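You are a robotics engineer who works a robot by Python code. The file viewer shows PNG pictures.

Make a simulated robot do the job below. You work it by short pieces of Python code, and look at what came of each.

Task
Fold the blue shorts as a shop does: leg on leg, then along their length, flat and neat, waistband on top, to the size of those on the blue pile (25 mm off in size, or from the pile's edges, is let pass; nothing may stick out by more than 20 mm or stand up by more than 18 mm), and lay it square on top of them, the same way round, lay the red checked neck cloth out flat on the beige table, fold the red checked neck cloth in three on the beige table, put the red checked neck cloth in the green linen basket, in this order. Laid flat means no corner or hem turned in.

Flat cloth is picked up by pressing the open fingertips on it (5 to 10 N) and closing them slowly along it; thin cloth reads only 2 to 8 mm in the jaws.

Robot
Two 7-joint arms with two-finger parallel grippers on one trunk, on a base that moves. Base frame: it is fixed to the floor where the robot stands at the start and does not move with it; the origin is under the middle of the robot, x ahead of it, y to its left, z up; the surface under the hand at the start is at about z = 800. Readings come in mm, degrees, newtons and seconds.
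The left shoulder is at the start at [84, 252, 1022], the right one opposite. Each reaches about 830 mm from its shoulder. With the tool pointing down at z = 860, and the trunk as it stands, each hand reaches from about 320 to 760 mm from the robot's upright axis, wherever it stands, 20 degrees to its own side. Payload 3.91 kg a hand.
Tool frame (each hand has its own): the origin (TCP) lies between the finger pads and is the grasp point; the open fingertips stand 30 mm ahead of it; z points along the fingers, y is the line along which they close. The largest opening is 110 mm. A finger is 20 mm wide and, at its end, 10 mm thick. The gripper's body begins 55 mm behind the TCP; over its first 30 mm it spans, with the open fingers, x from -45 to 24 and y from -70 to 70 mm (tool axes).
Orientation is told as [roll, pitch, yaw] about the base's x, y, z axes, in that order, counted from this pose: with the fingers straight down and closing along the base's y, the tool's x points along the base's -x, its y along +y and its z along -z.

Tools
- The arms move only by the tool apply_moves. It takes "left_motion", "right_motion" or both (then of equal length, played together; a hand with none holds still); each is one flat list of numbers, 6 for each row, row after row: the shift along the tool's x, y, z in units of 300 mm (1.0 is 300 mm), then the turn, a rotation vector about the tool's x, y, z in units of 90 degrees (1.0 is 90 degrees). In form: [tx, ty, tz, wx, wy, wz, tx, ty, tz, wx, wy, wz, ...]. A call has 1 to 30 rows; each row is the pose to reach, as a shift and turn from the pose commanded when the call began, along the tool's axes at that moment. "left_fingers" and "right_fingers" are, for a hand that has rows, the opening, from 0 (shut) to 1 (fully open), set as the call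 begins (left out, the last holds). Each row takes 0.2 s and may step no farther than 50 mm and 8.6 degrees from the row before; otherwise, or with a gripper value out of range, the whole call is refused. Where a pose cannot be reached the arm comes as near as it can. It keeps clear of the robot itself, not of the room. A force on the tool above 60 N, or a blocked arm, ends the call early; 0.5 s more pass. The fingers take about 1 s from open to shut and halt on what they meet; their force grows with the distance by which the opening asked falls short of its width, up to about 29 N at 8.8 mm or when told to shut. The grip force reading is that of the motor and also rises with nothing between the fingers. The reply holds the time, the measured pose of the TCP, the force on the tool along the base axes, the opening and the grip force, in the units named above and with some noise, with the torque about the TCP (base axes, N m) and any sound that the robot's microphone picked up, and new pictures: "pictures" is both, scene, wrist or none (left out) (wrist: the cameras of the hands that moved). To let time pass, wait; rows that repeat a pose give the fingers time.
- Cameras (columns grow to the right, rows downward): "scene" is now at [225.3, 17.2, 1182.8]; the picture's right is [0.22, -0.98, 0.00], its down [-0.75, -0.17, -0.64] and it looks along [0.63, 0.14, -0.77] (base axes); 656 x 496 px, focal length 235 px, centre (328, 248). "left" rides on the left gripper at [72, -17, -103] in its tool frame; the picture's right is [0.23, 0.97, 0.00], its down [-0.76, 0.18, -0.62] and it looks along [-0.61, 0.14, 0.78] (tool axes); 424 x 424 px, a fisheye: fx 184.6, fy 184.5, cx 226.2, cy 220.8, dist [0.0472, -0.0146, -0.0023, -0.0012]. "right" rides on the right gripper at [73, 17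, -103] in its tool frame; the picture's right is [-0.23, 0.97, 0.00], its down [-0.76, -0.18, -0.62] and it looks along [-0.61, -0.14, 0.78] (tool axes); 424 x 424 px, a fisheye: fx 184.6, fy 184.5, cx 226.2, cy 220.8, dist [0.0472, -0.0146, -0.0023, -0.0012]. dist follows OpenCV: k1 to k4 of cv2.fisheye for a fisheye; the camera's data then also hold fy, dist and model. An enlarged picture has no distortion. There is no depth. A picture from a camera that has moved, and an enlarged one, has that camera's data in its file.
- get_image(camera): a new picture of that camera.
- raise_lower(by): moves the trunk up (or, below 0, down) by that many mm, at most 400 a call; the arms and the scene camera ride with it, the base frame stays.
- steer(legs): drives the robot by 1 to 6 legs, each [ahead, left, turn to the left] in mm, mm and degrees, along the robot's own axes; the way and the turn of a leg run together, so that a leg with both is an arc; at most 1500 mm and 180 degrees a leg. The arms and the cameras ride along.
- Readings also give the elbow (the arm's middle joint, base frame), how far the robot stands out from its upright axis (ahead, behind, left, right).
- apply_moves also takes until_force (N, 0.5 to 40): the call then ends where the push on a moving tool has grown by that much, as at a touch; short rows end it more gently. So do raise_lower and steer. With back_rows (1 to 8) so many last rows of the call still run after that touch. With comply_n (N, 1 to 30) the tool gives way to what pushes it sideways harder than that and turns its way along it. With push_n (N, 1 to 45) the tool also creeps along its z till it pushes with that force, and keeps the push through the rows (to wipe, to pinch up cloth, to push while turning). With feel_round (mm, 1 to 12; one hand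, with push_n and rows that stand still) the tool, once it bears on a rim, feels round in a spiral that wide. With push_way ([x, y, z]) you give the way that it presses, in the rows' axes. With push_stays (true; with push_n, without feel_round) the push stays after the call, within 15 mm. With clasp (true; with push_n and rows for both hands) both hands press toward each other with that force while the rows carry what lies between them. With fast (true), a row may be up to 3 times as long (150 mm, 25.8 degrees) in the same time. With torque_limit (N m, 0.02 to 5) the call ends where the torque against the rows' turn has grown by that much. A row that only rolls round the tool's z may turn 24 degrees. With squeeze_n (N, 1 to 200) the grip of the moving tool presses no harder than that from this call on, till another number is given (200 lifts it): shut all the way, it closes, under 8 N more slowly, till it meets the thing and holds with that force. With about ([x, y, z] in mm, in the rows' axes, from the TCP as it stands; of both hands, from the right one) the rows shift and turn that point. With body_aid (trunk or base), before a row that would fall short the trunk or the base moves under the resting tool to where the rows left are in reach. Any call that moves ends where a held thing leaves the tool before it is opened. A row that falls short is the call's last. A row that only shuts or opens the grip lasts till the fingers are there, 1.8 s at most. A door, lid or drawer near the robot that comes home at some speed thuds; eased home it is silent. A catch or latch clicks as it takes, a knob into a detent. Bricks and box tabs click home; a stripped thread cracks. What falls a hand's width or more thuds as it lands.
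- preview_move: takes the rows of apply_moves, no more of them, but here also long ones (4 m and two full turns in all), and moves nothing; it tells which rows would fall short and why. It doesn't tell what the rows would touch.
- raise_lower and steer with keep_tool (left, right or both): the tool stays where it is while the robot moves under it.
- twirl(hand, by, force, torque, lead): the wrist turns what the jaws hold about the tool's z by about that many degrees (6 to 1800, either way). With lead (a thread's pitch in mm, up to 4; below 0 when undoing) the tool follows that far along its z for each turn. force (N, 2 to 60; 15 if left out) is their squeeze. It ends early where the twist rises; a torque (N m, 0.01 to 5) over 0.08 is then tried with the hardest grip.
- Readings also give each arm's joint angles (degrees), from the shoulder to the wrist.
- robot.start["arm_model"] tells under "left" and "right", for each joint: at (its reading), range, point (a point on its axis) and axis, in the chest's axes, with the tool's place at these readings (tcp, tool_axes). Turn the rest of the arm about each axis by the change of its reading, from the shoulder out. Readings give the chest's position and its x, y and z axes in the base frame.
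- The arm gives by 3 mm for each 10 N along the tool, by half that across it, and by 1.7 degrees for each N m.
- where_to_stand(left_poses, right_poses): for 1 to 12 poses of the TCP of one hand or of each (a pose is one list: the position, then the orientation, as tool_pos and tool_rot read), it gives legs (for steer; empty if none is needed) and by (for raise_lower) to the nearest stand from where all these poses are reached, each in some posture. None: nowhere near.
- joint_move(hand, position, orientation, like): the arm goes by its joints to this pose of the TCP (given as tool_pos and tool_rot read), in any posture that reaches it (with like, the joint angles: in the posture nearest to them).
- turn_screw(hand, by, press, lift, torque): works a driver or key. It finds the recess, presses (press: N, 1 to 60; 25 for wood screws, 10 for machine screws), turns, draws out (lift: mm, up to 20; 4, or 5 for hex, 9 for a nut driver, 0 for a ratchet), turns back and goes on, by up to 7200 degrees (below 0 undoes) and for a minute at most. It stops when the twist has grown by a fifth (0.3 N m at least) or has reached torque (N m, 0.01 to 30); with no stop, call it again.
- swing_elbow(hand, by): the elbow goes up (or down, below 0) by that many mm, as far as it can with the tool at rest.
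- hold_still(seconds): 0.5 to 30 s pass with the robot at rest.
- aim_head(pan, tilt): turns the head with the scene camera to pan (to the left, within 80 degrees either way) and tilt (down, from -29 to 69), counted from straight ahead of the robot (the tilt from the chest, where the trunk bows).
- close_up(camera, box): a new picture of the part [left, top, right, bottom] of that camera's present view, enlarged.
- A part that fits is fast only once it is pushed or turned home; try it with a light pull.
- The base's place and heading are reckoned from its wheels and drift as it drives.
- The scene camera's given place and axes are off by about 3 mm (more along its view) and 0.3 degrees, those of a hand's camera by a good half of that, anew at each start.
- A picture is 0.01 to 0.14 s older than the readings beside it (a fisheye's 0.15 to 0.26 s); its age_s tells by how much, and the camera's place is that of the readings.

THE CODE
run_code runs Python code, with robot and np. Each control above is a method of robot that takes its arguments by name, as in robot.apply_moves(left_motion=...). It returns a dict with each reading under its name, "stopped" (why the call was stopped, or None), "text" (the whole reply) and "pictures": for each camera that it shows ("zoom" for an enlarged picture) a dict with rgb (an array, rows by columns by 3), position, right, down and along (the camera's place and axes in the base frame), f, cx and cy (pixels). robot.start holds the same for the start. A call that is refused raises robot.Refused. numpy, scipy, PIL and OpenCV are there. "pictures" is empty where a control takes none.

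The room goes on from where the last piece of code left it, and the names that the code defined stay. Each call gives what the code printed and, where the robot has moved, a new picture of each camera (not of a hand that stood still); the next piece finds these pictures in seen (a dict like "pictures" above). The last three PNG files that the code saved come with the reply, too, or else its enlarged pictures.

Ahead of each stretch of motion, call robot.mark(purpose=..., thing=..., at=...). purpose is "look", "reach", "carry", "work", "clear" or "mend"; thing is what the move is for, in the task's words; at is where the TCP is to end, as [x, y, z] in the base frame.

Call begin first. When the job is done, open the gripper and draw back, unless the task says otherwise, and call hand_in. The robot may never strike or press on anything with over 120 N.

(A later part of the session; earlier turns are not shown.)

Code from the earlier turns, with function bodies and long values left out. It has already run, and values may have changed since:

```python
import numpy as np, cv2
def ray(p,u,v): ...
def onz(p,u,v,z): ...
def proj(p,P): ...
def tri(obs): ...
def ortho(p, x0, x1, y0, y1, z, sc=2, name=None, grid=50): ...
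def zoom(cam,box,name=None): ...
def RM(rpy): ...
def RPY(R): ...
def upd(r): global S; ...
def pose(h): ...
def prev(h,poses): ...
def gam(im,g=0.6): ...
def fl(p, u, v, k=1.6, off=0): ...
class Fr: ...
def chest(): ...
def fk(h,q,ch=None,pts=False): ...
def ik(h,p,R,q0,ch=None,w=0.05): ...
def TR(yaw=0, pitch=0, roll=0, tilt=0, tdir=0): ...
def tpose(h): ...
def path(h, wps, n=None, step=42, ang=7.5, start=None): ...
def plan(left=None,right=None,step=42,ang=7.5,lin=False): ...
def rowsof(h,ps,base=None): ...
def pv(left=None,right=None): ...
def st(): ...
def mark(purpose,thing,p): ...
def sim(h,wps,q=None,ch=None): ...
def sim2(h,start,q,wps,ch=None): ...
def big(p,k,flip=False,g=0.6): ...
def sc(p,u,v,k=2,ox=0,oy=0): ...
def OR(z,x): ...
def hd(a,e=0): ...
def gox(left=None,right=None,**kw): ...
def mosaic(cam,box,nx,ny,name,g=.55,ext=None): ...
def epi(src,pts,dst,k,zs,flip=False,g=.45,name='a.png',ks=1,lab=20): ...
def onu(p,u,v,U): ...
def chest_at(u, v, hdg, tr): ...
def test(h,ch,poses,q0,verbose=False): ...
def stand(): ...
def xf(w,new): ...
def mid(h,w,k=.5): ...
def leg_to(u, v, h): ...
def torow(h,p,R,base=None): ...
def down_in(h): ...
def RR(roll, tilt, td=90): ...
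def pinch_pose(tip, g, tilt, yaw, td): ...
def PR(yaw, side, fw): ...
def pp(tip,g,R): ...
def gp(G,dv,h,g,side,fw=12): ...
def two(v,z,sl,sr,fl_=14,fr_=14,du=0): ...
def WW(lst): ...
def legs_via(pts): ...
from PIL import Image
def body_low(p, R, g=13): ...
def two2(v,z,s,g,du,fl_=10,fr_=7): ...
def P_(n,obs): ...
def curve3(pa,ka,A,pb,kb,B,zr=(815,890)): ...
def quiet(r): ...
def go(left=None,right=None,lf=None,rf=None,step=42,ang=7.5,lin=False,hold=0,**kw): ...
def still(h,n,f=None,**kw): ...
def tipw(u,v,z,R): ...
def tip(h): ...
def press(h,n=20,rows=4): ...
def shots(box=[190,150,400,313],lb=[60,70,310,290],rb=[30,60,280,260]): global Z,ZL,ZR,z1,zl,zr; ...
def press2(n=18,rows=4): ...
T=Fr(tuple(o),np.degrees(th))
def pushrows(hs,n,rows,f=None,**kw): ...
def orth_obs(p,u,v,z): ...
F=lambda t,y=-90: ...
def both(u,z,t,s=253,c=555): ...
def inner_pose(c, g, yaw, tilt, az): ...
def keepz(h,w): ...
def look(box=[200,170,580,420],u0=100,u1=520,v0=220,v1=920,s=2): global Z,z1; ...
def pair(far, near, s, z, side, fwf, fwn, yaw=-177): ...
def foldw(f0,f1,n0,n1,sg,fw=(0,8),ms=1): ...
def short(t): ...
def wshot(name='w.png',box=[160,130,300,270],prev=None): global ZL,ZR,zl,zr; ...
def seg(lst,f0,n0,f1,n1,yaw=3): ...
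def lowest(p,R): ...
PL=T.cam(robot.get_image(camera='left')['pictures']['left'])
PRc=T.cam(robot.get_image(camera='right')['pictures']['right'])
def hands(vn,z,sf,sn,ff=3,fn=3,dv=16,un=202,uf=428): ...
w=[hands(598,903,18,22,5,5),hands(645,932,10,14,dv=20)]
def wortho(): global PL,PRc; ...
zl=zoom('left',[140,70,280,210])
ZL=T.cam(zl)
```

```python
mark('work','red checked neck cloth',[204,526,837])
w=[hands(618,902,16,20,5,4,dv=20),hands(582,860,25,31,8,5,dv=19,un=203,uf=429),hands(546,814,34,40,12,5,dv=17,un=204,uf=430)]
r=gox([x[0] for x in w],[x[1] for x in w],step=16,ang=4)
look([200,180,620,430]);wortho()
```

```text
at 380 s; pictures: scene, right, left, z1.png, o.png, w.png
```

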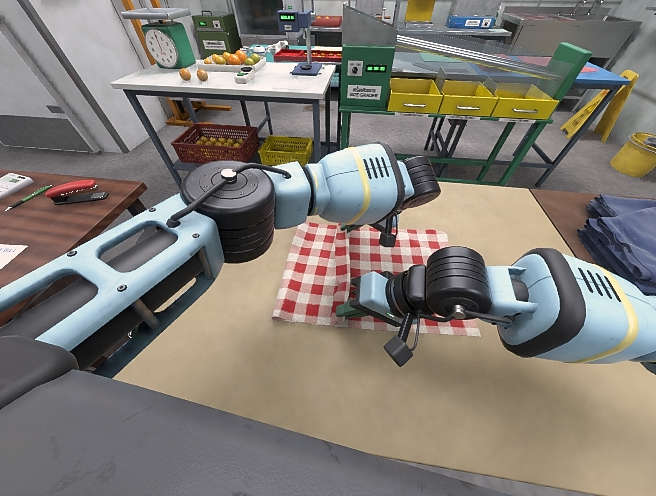

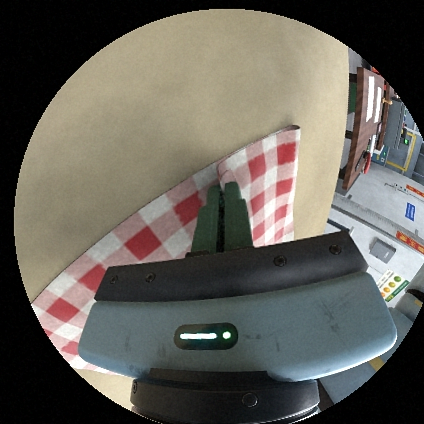

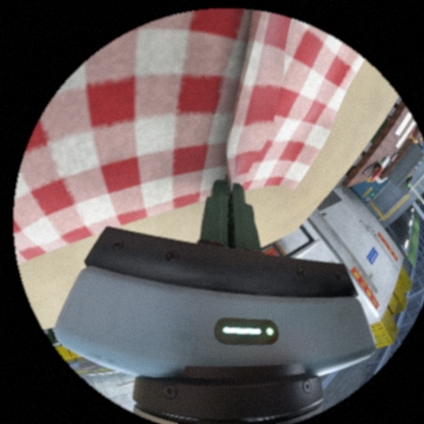

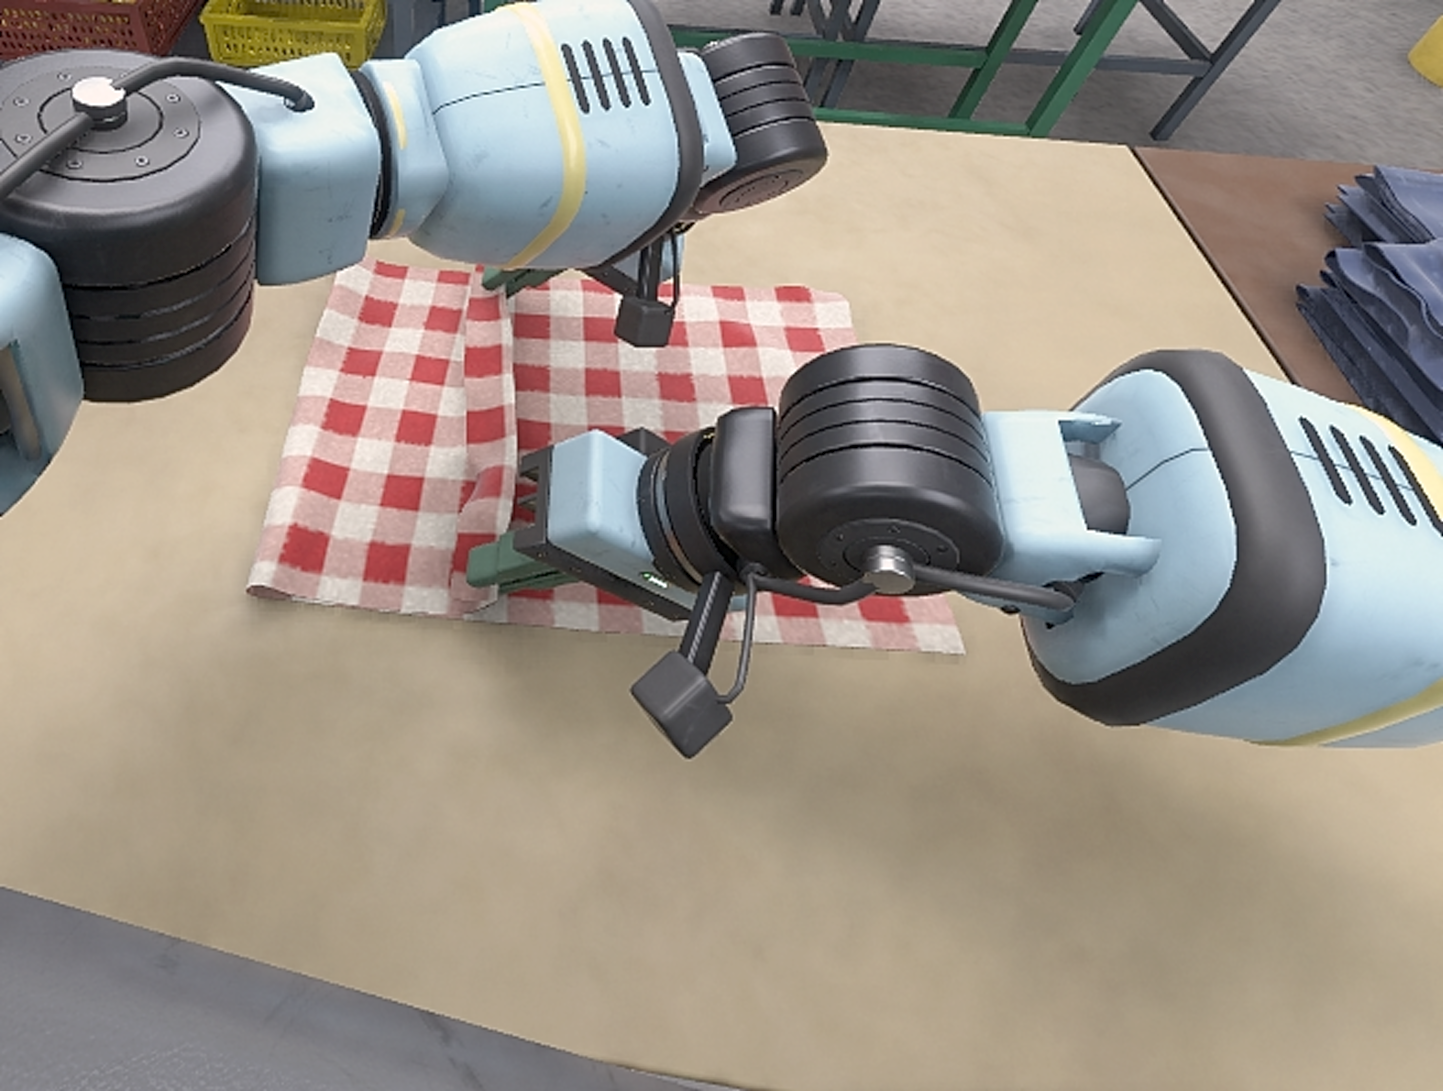

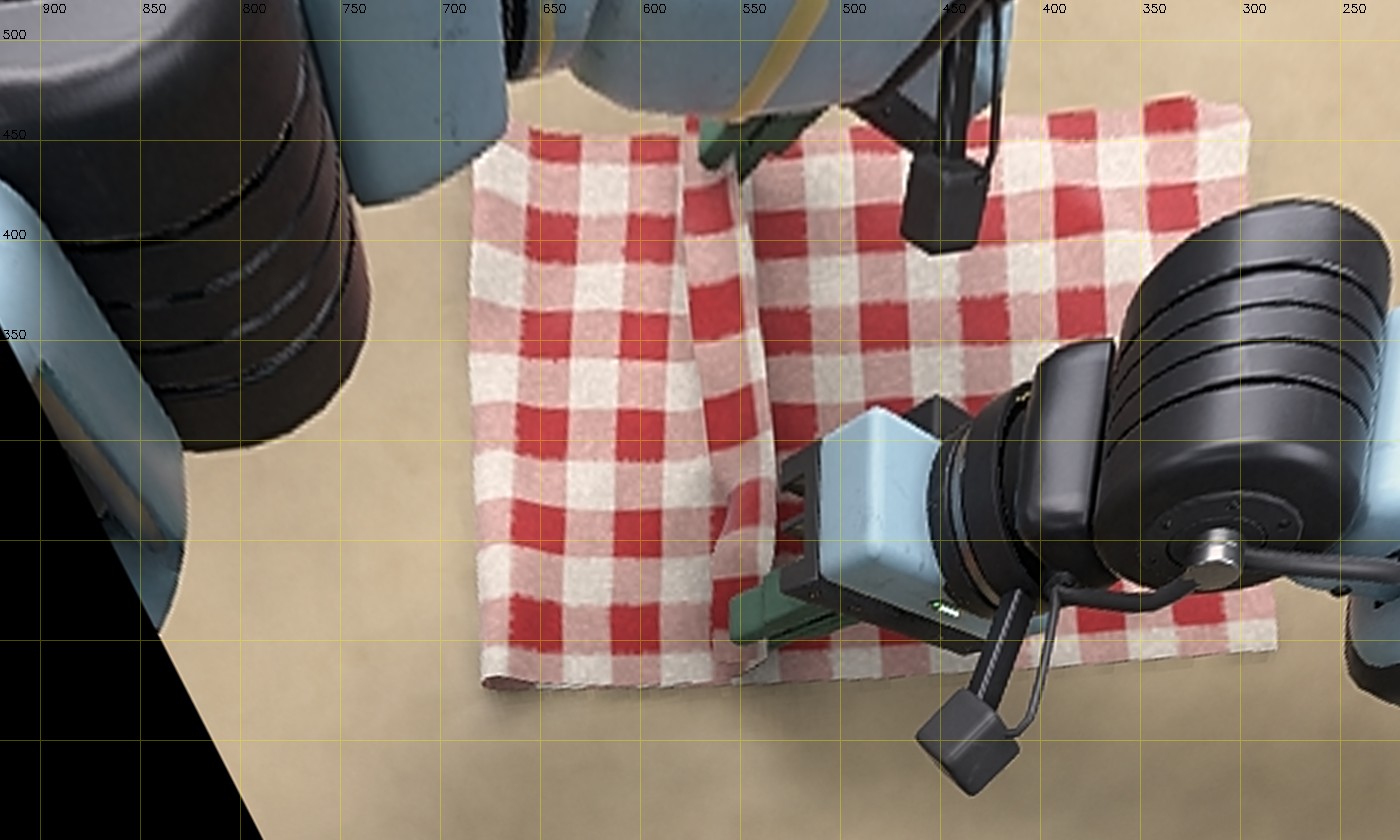

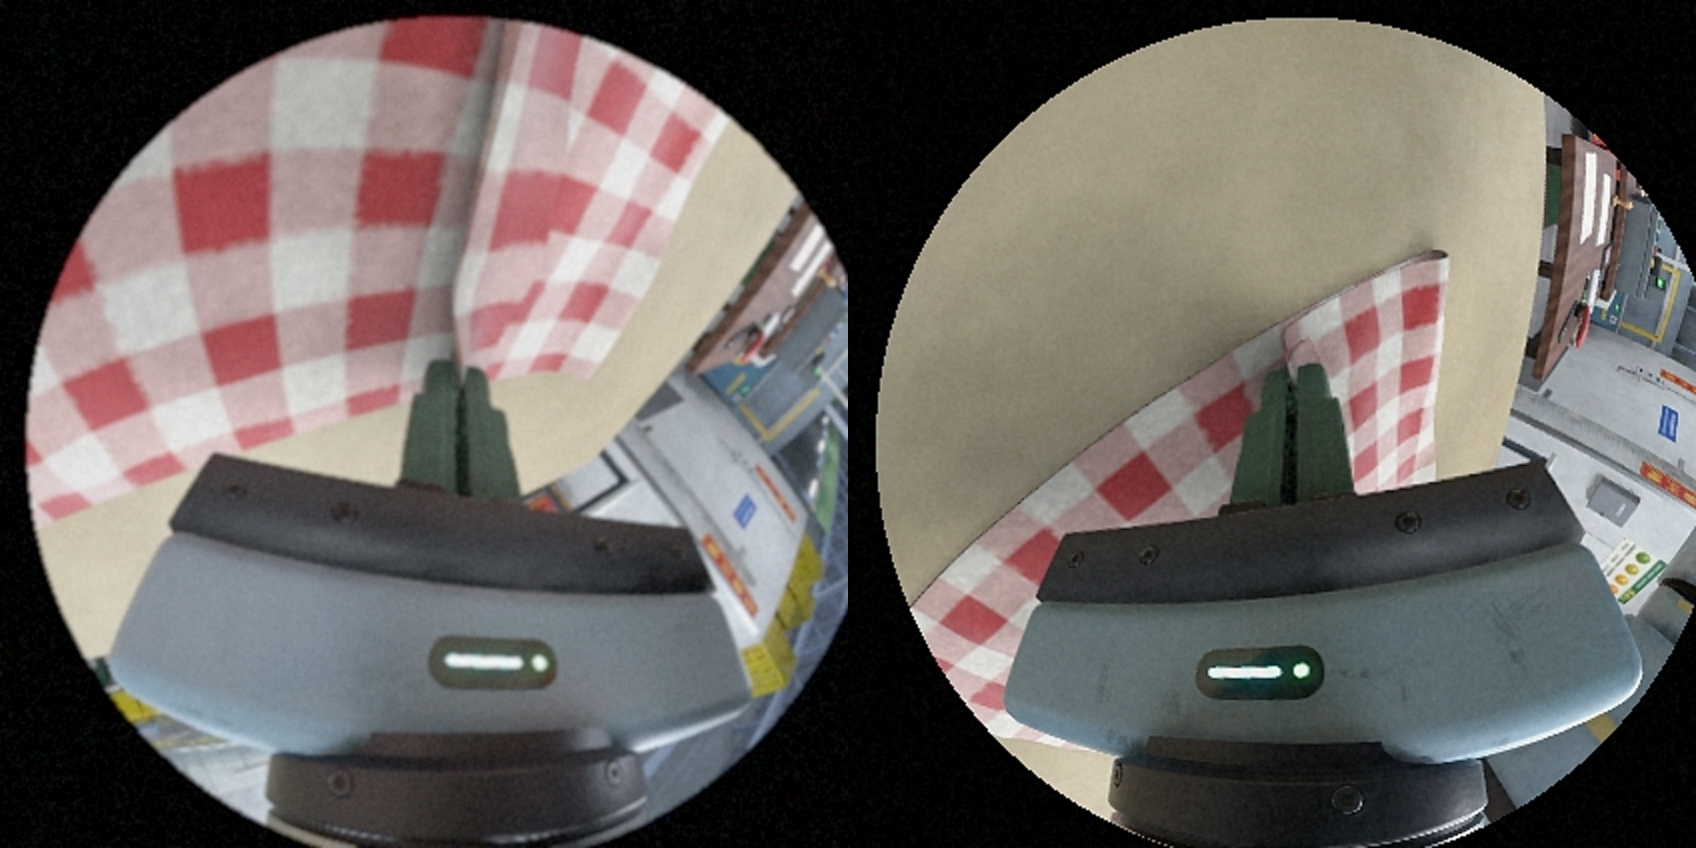

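```python
mark('clear','red checked neck cloth',[204,540,890])
def back(h,d): 
    p,R=tpose(h);return (p-d*R[:,2]+[0,0,0.35*d],R)
gox([back('left',6)],[back('right',6)],lf=26,rf=26,step=3,squeeze_n=200)
w=[hands(520,842,28,32,10,5,dv=17,un=204,uf=430),hands(540,868,12,14,6,3,dv=17,un=204,uf=430)]
gox([x[0] for x in w],[x[1] for x in w],step=20,ang=6)
look([200,180,620,430],u0=120,u1=520,v0=380,v1=760,s=3)
wshot(box=[110,60,330,280]);
```

```text
at 383 s; pictures: scene, right, left, z1.png, o.png, w.png
```

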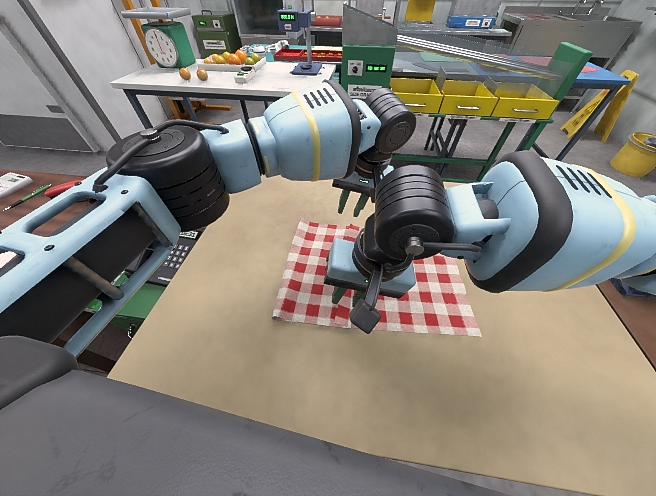

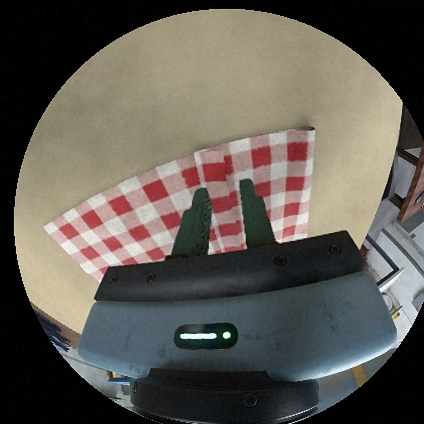

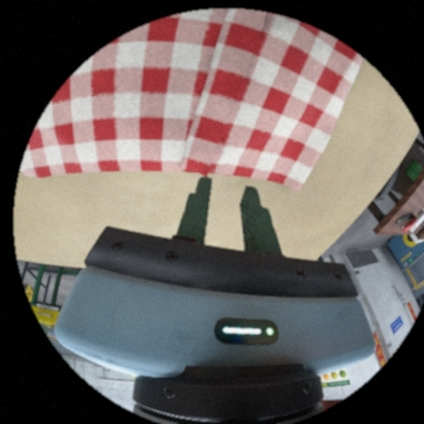

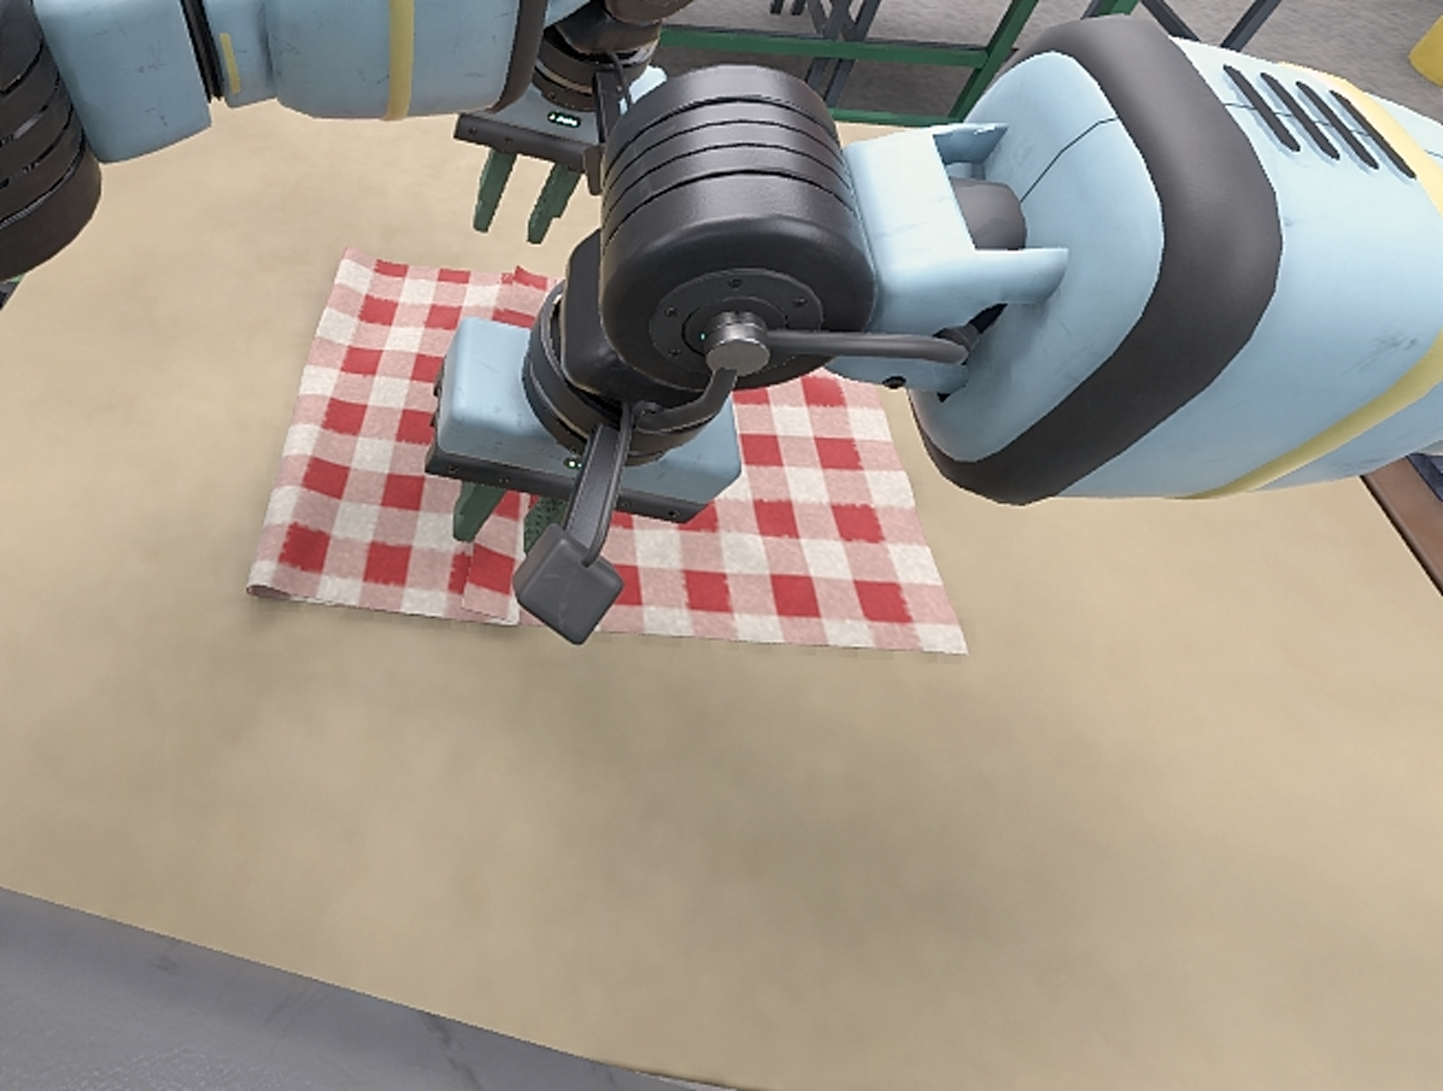

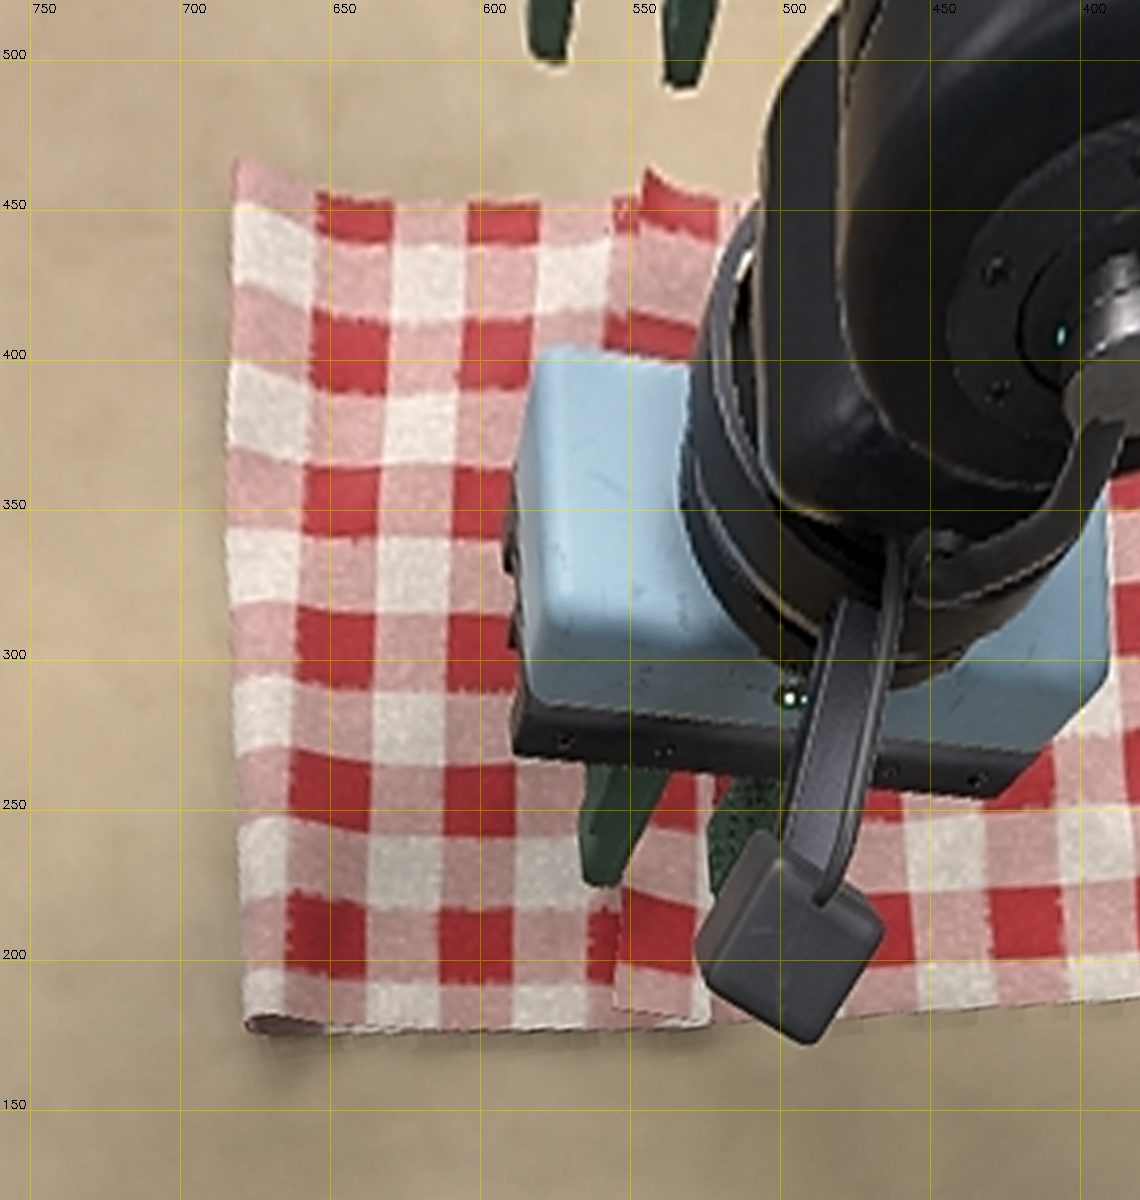

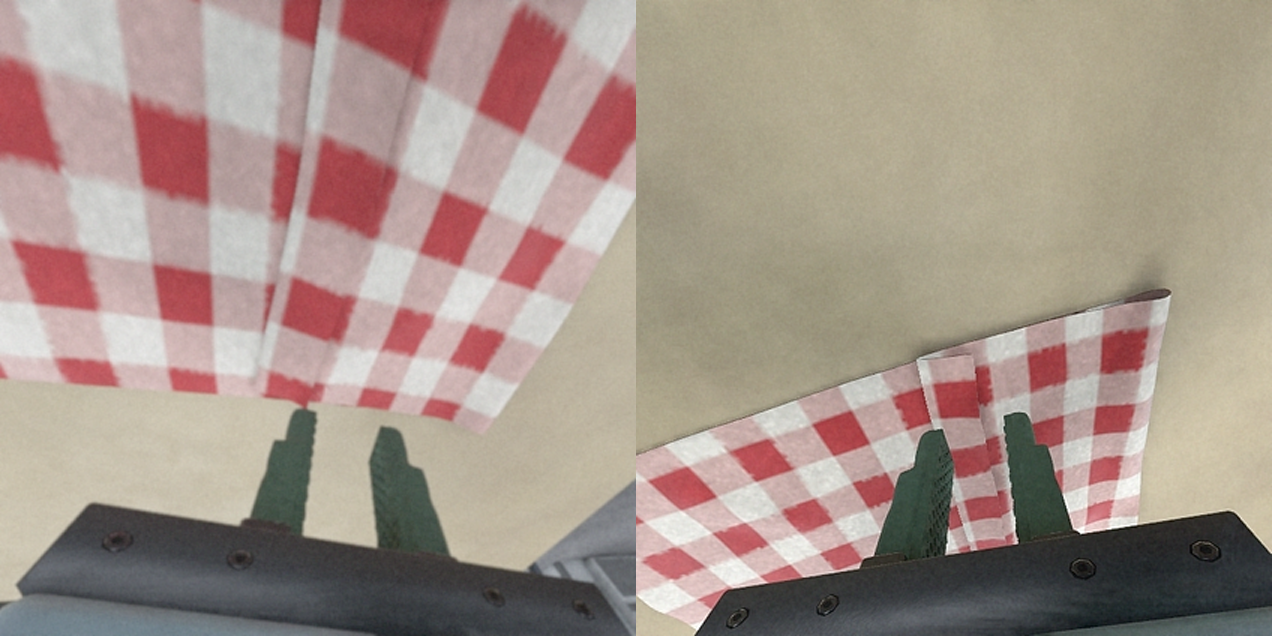

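```python
RS=PR(0,-2,0)
mark('work','red checked neck cloth',[196,538,831])
gox([tipw(436,566,850,PR(1,4,2)),tipw(437,568,826,RS),tipw(437,568,807,RS)],[tipw(198,572,846,PR(1,4,2)),tipw(198,576,822,RS),tipw(198,576,802,RS)],lf=3,rf=3,step=20)
pushrows(['left','right'],4,3)
a=wshot(box=[130,110,310,290])
```

```text
left [437.6 567.6 803.8] [-0.6  0.   4.6] gap 2.8 0.1
right [198.3 575.9 800.2] [ 0.5 -0.5  3.3] gap 3.1 0.0
at 385 s; pictures: scene, right, left, w.png
```

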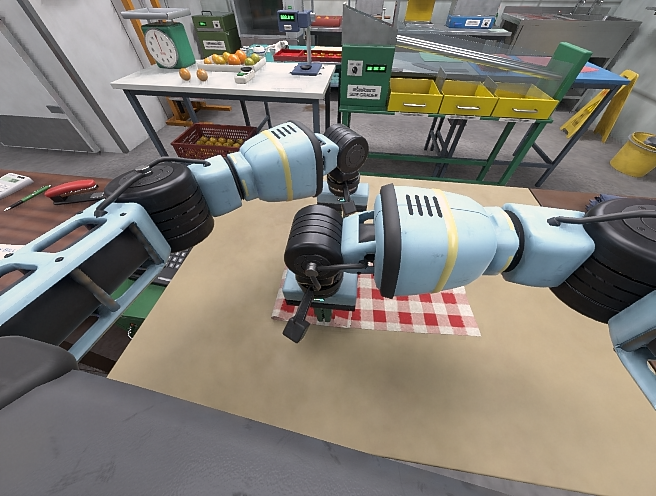

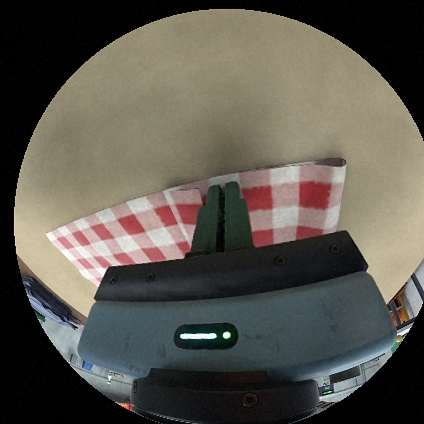

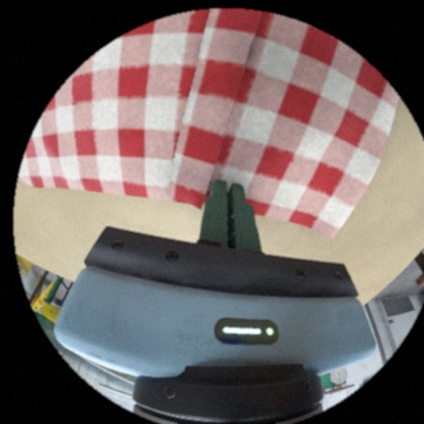

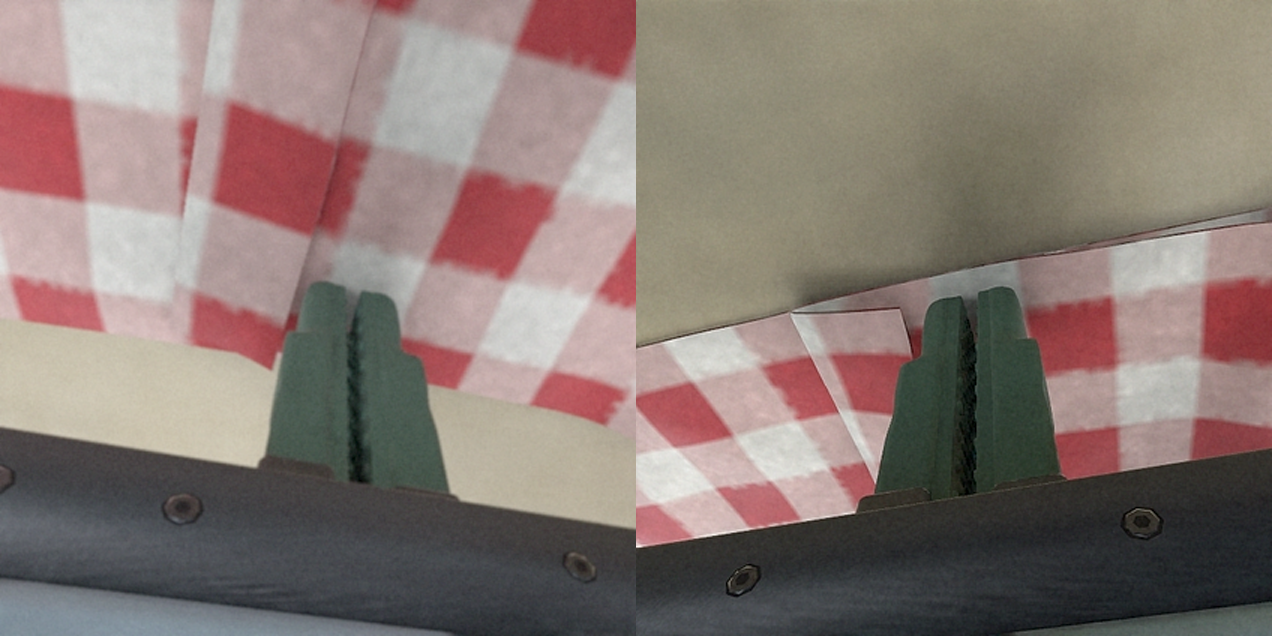

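```python
zl_=tip('left')[2];zr_=tip('right')[2]
Lr=rowsof('left',[tipw(437.6,567.6-22*f,zl_+1.2*f,RS) for f in(.3,.6,.9,1,1)]);Rr_=rowsof('right',[tipw(198.3,575.9-39*f,zr_+1.2*f,RS) for f in(.3,.6,.9,1,1)])
r=upd(robot.apply_moves(left_motion=Lr,right_motion=Rr_,left_fingers=81/110,right_fingers=81/110,push_n=4));quiet(r);st()
a=wshot(box=[90,70,350,330])
```

```text
left [437.5 547.3 834.5] [-1.5  0.3 -0.3] F [-0.7  0.6  4.7] gap 80.8 0.9 q [114   7 -84  53  82 -88  50] elb [ 220.3  770.4 1034. ]
right [197.8 538.1 831.4] [-1.7  0.3 -0.1] F [0.1 0.4 2.6] gap 81.5 0.0 q [119   8 -97 104 -94  85 -89] elb [ 173.8  238.8 1056.8]
t 386.4 robot [-204.3  542.9] -5.1 trunk [-341.0, 174.0] stopped None
at 386 s; pictures: scene, right, left, w.png
```

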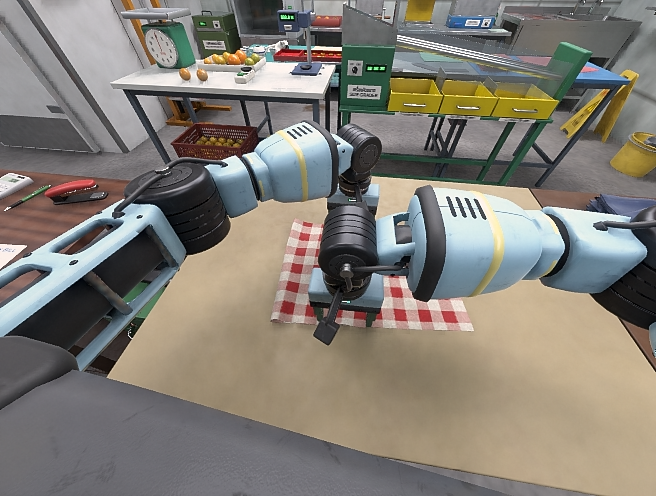

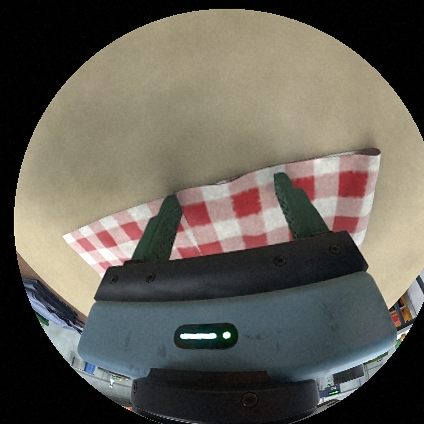

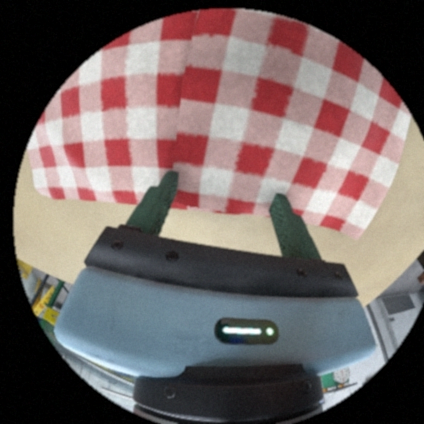

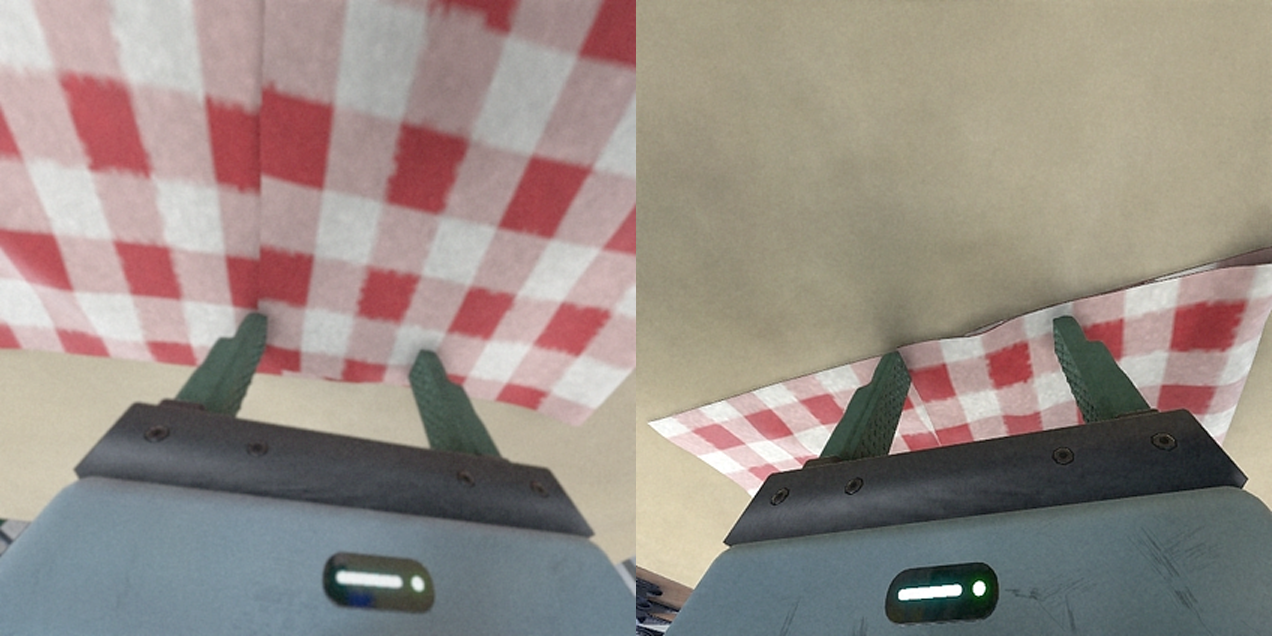

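```python
mark('reach','red checked neck cloth',[205,655,832])
RV=TR(3)
w=[hands(540,830,-1,-1,0,0,dv=8,un=198,uf=437),hands(590,865,0,0,0,0,dv=12,un=200,uf=432),hands(650,868,0,0,0,0,dv=16,un=204,uf=428)]
r=gox([x[0] for x in w],[x[1] for x in w],step=32)
look([200,180,620,430],u0=120,u1=520,v0=260,v1=760,s=2.6)
wortho()
Image.fromarray(np.hstack([gam(ortho(PL,150,480,440,740,805,3,None,20),.75),gam(ortho(PRc,150,480,440,740,801,3,None,20),.8)])).save('o2.png')
```

```text
at 388 s; pictures: scene, right, left, o.png, w.png, o2.png
```

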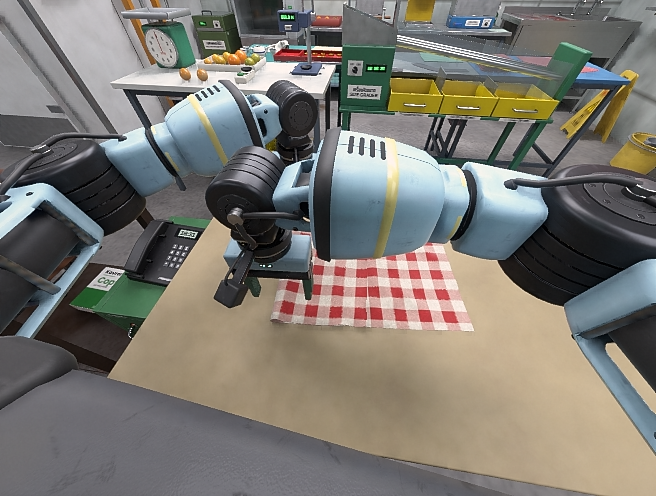

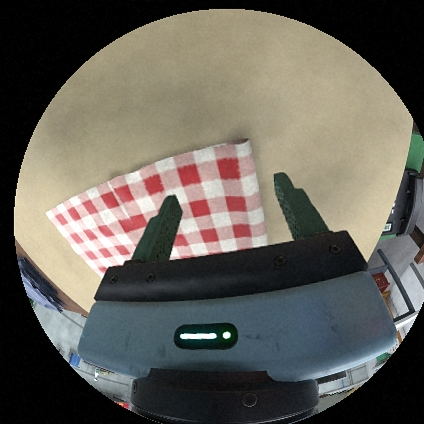

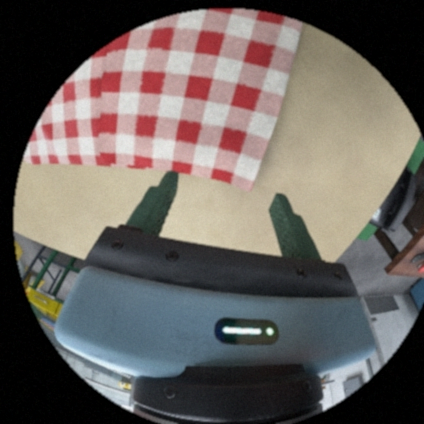

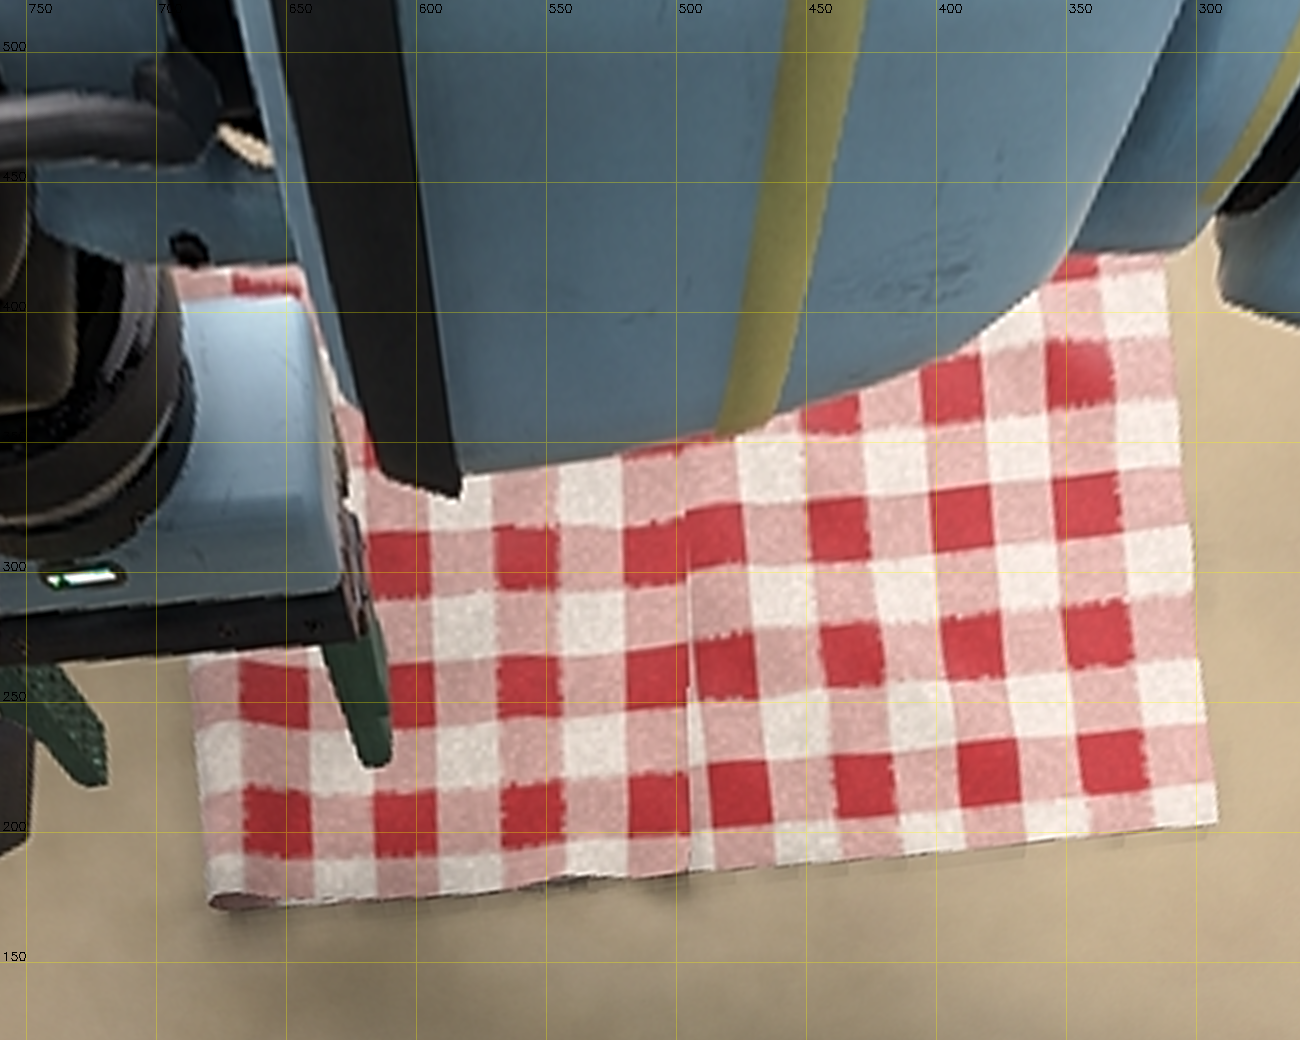

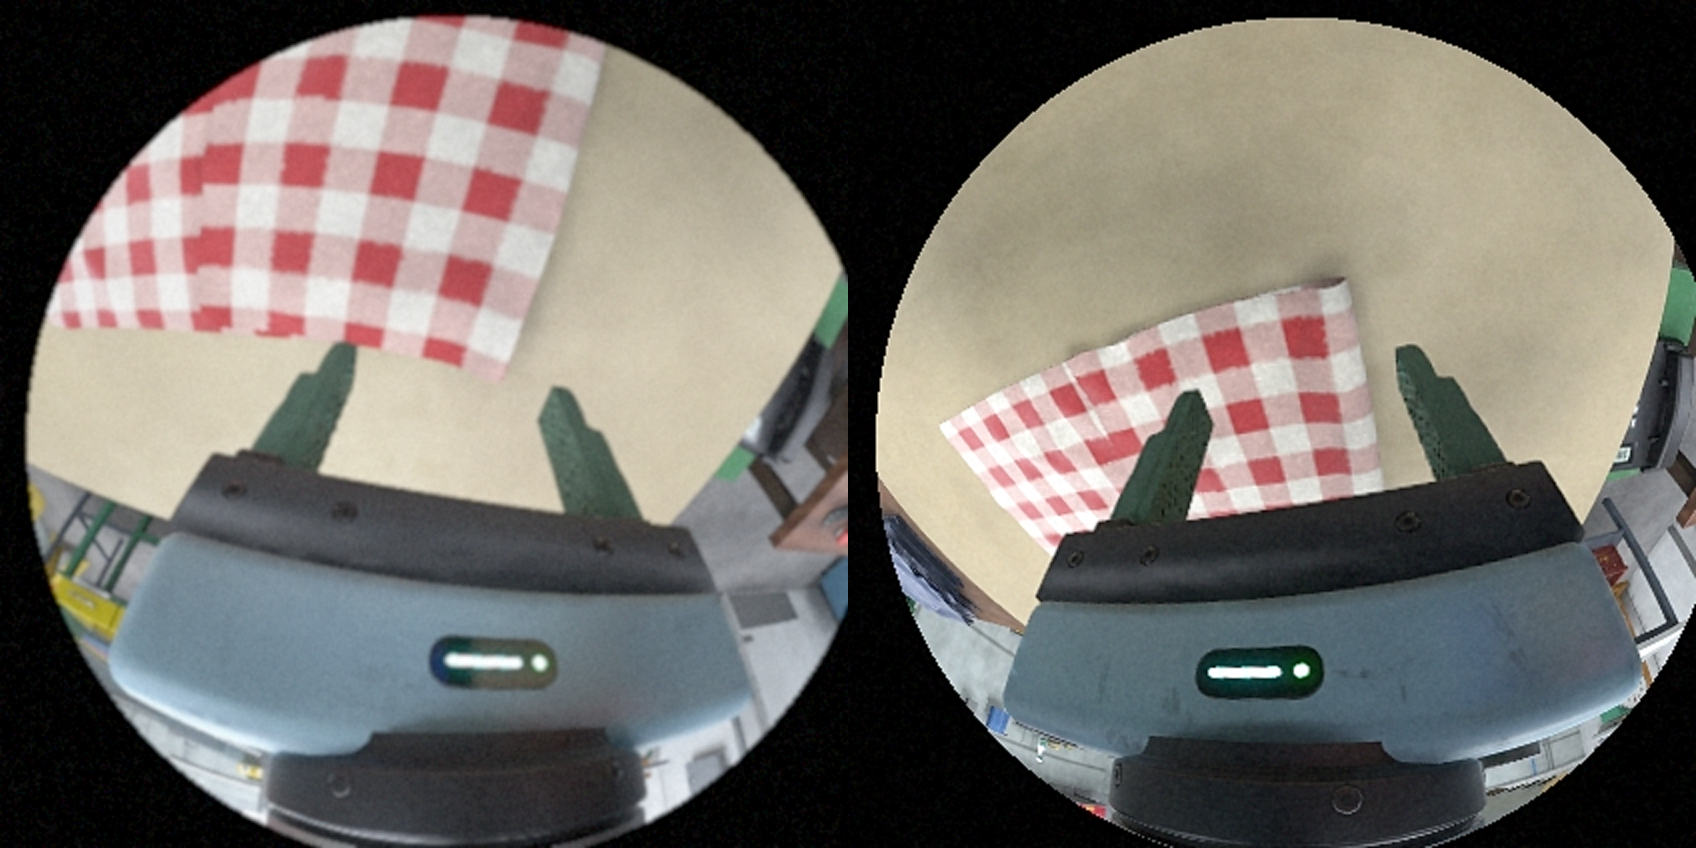

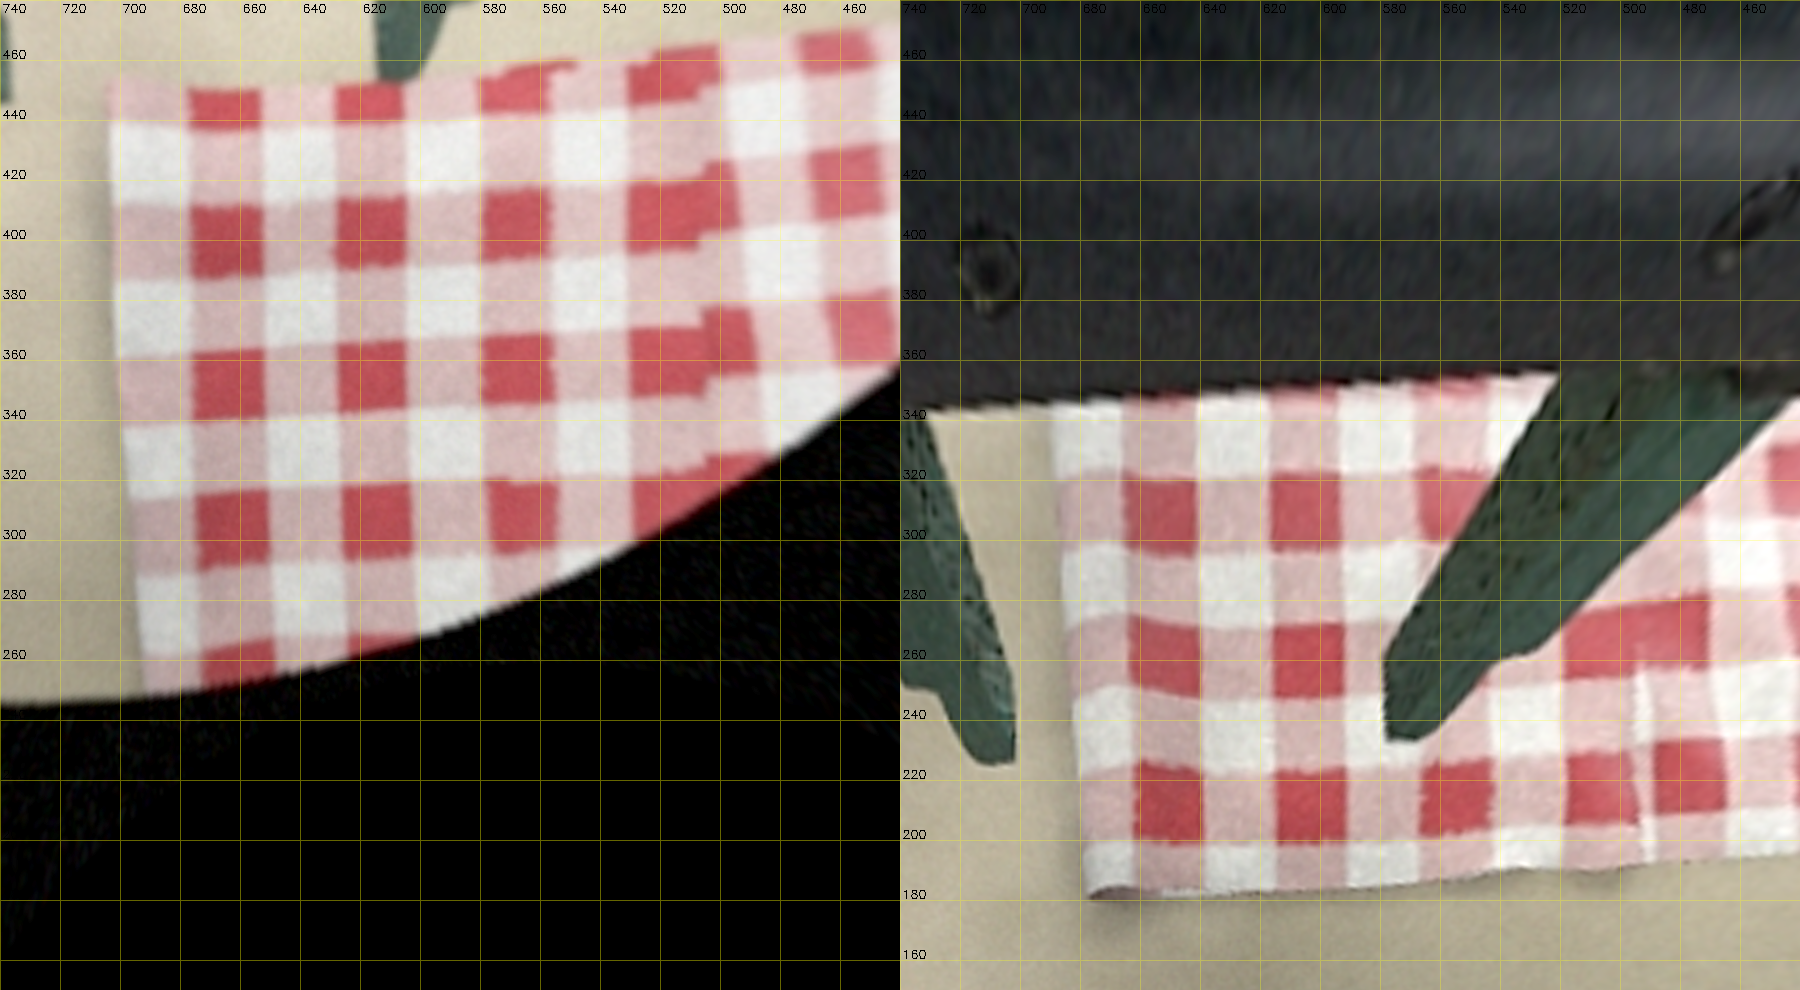

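```python
f0,n0,f1,n1=(430,695),(199,672),(460,356),(230,328)
G_=[(0,826,-3,-3,0,0),(0,799,-3,-3,0,0)]
A_=[(.01,825,-2,-2,0,0),(.07,875,4,6,1,2),(.2,928,12,16,3,4)]
B_=[(.8,928,12,16,3,4),(.93,868,24,30,8,5),(1,816,32,38,14,5)]
FG,NG=seg(G_,f0,n0,f1,n1,5);FA,NA=seg(A_,f0,n0,f1,n1,5);FB,NB=seg(B_,f0,n0,f1,n1,5)
u_,v_,h_=stand();sb=(u_+20,v_-205,h_)
print(pv(FG+FA+xf(FB[1:],sb),NG+NA+xf(NB[1:],sb)))
```

```text
every row is in reach
at 388 s; pictures: scene
```

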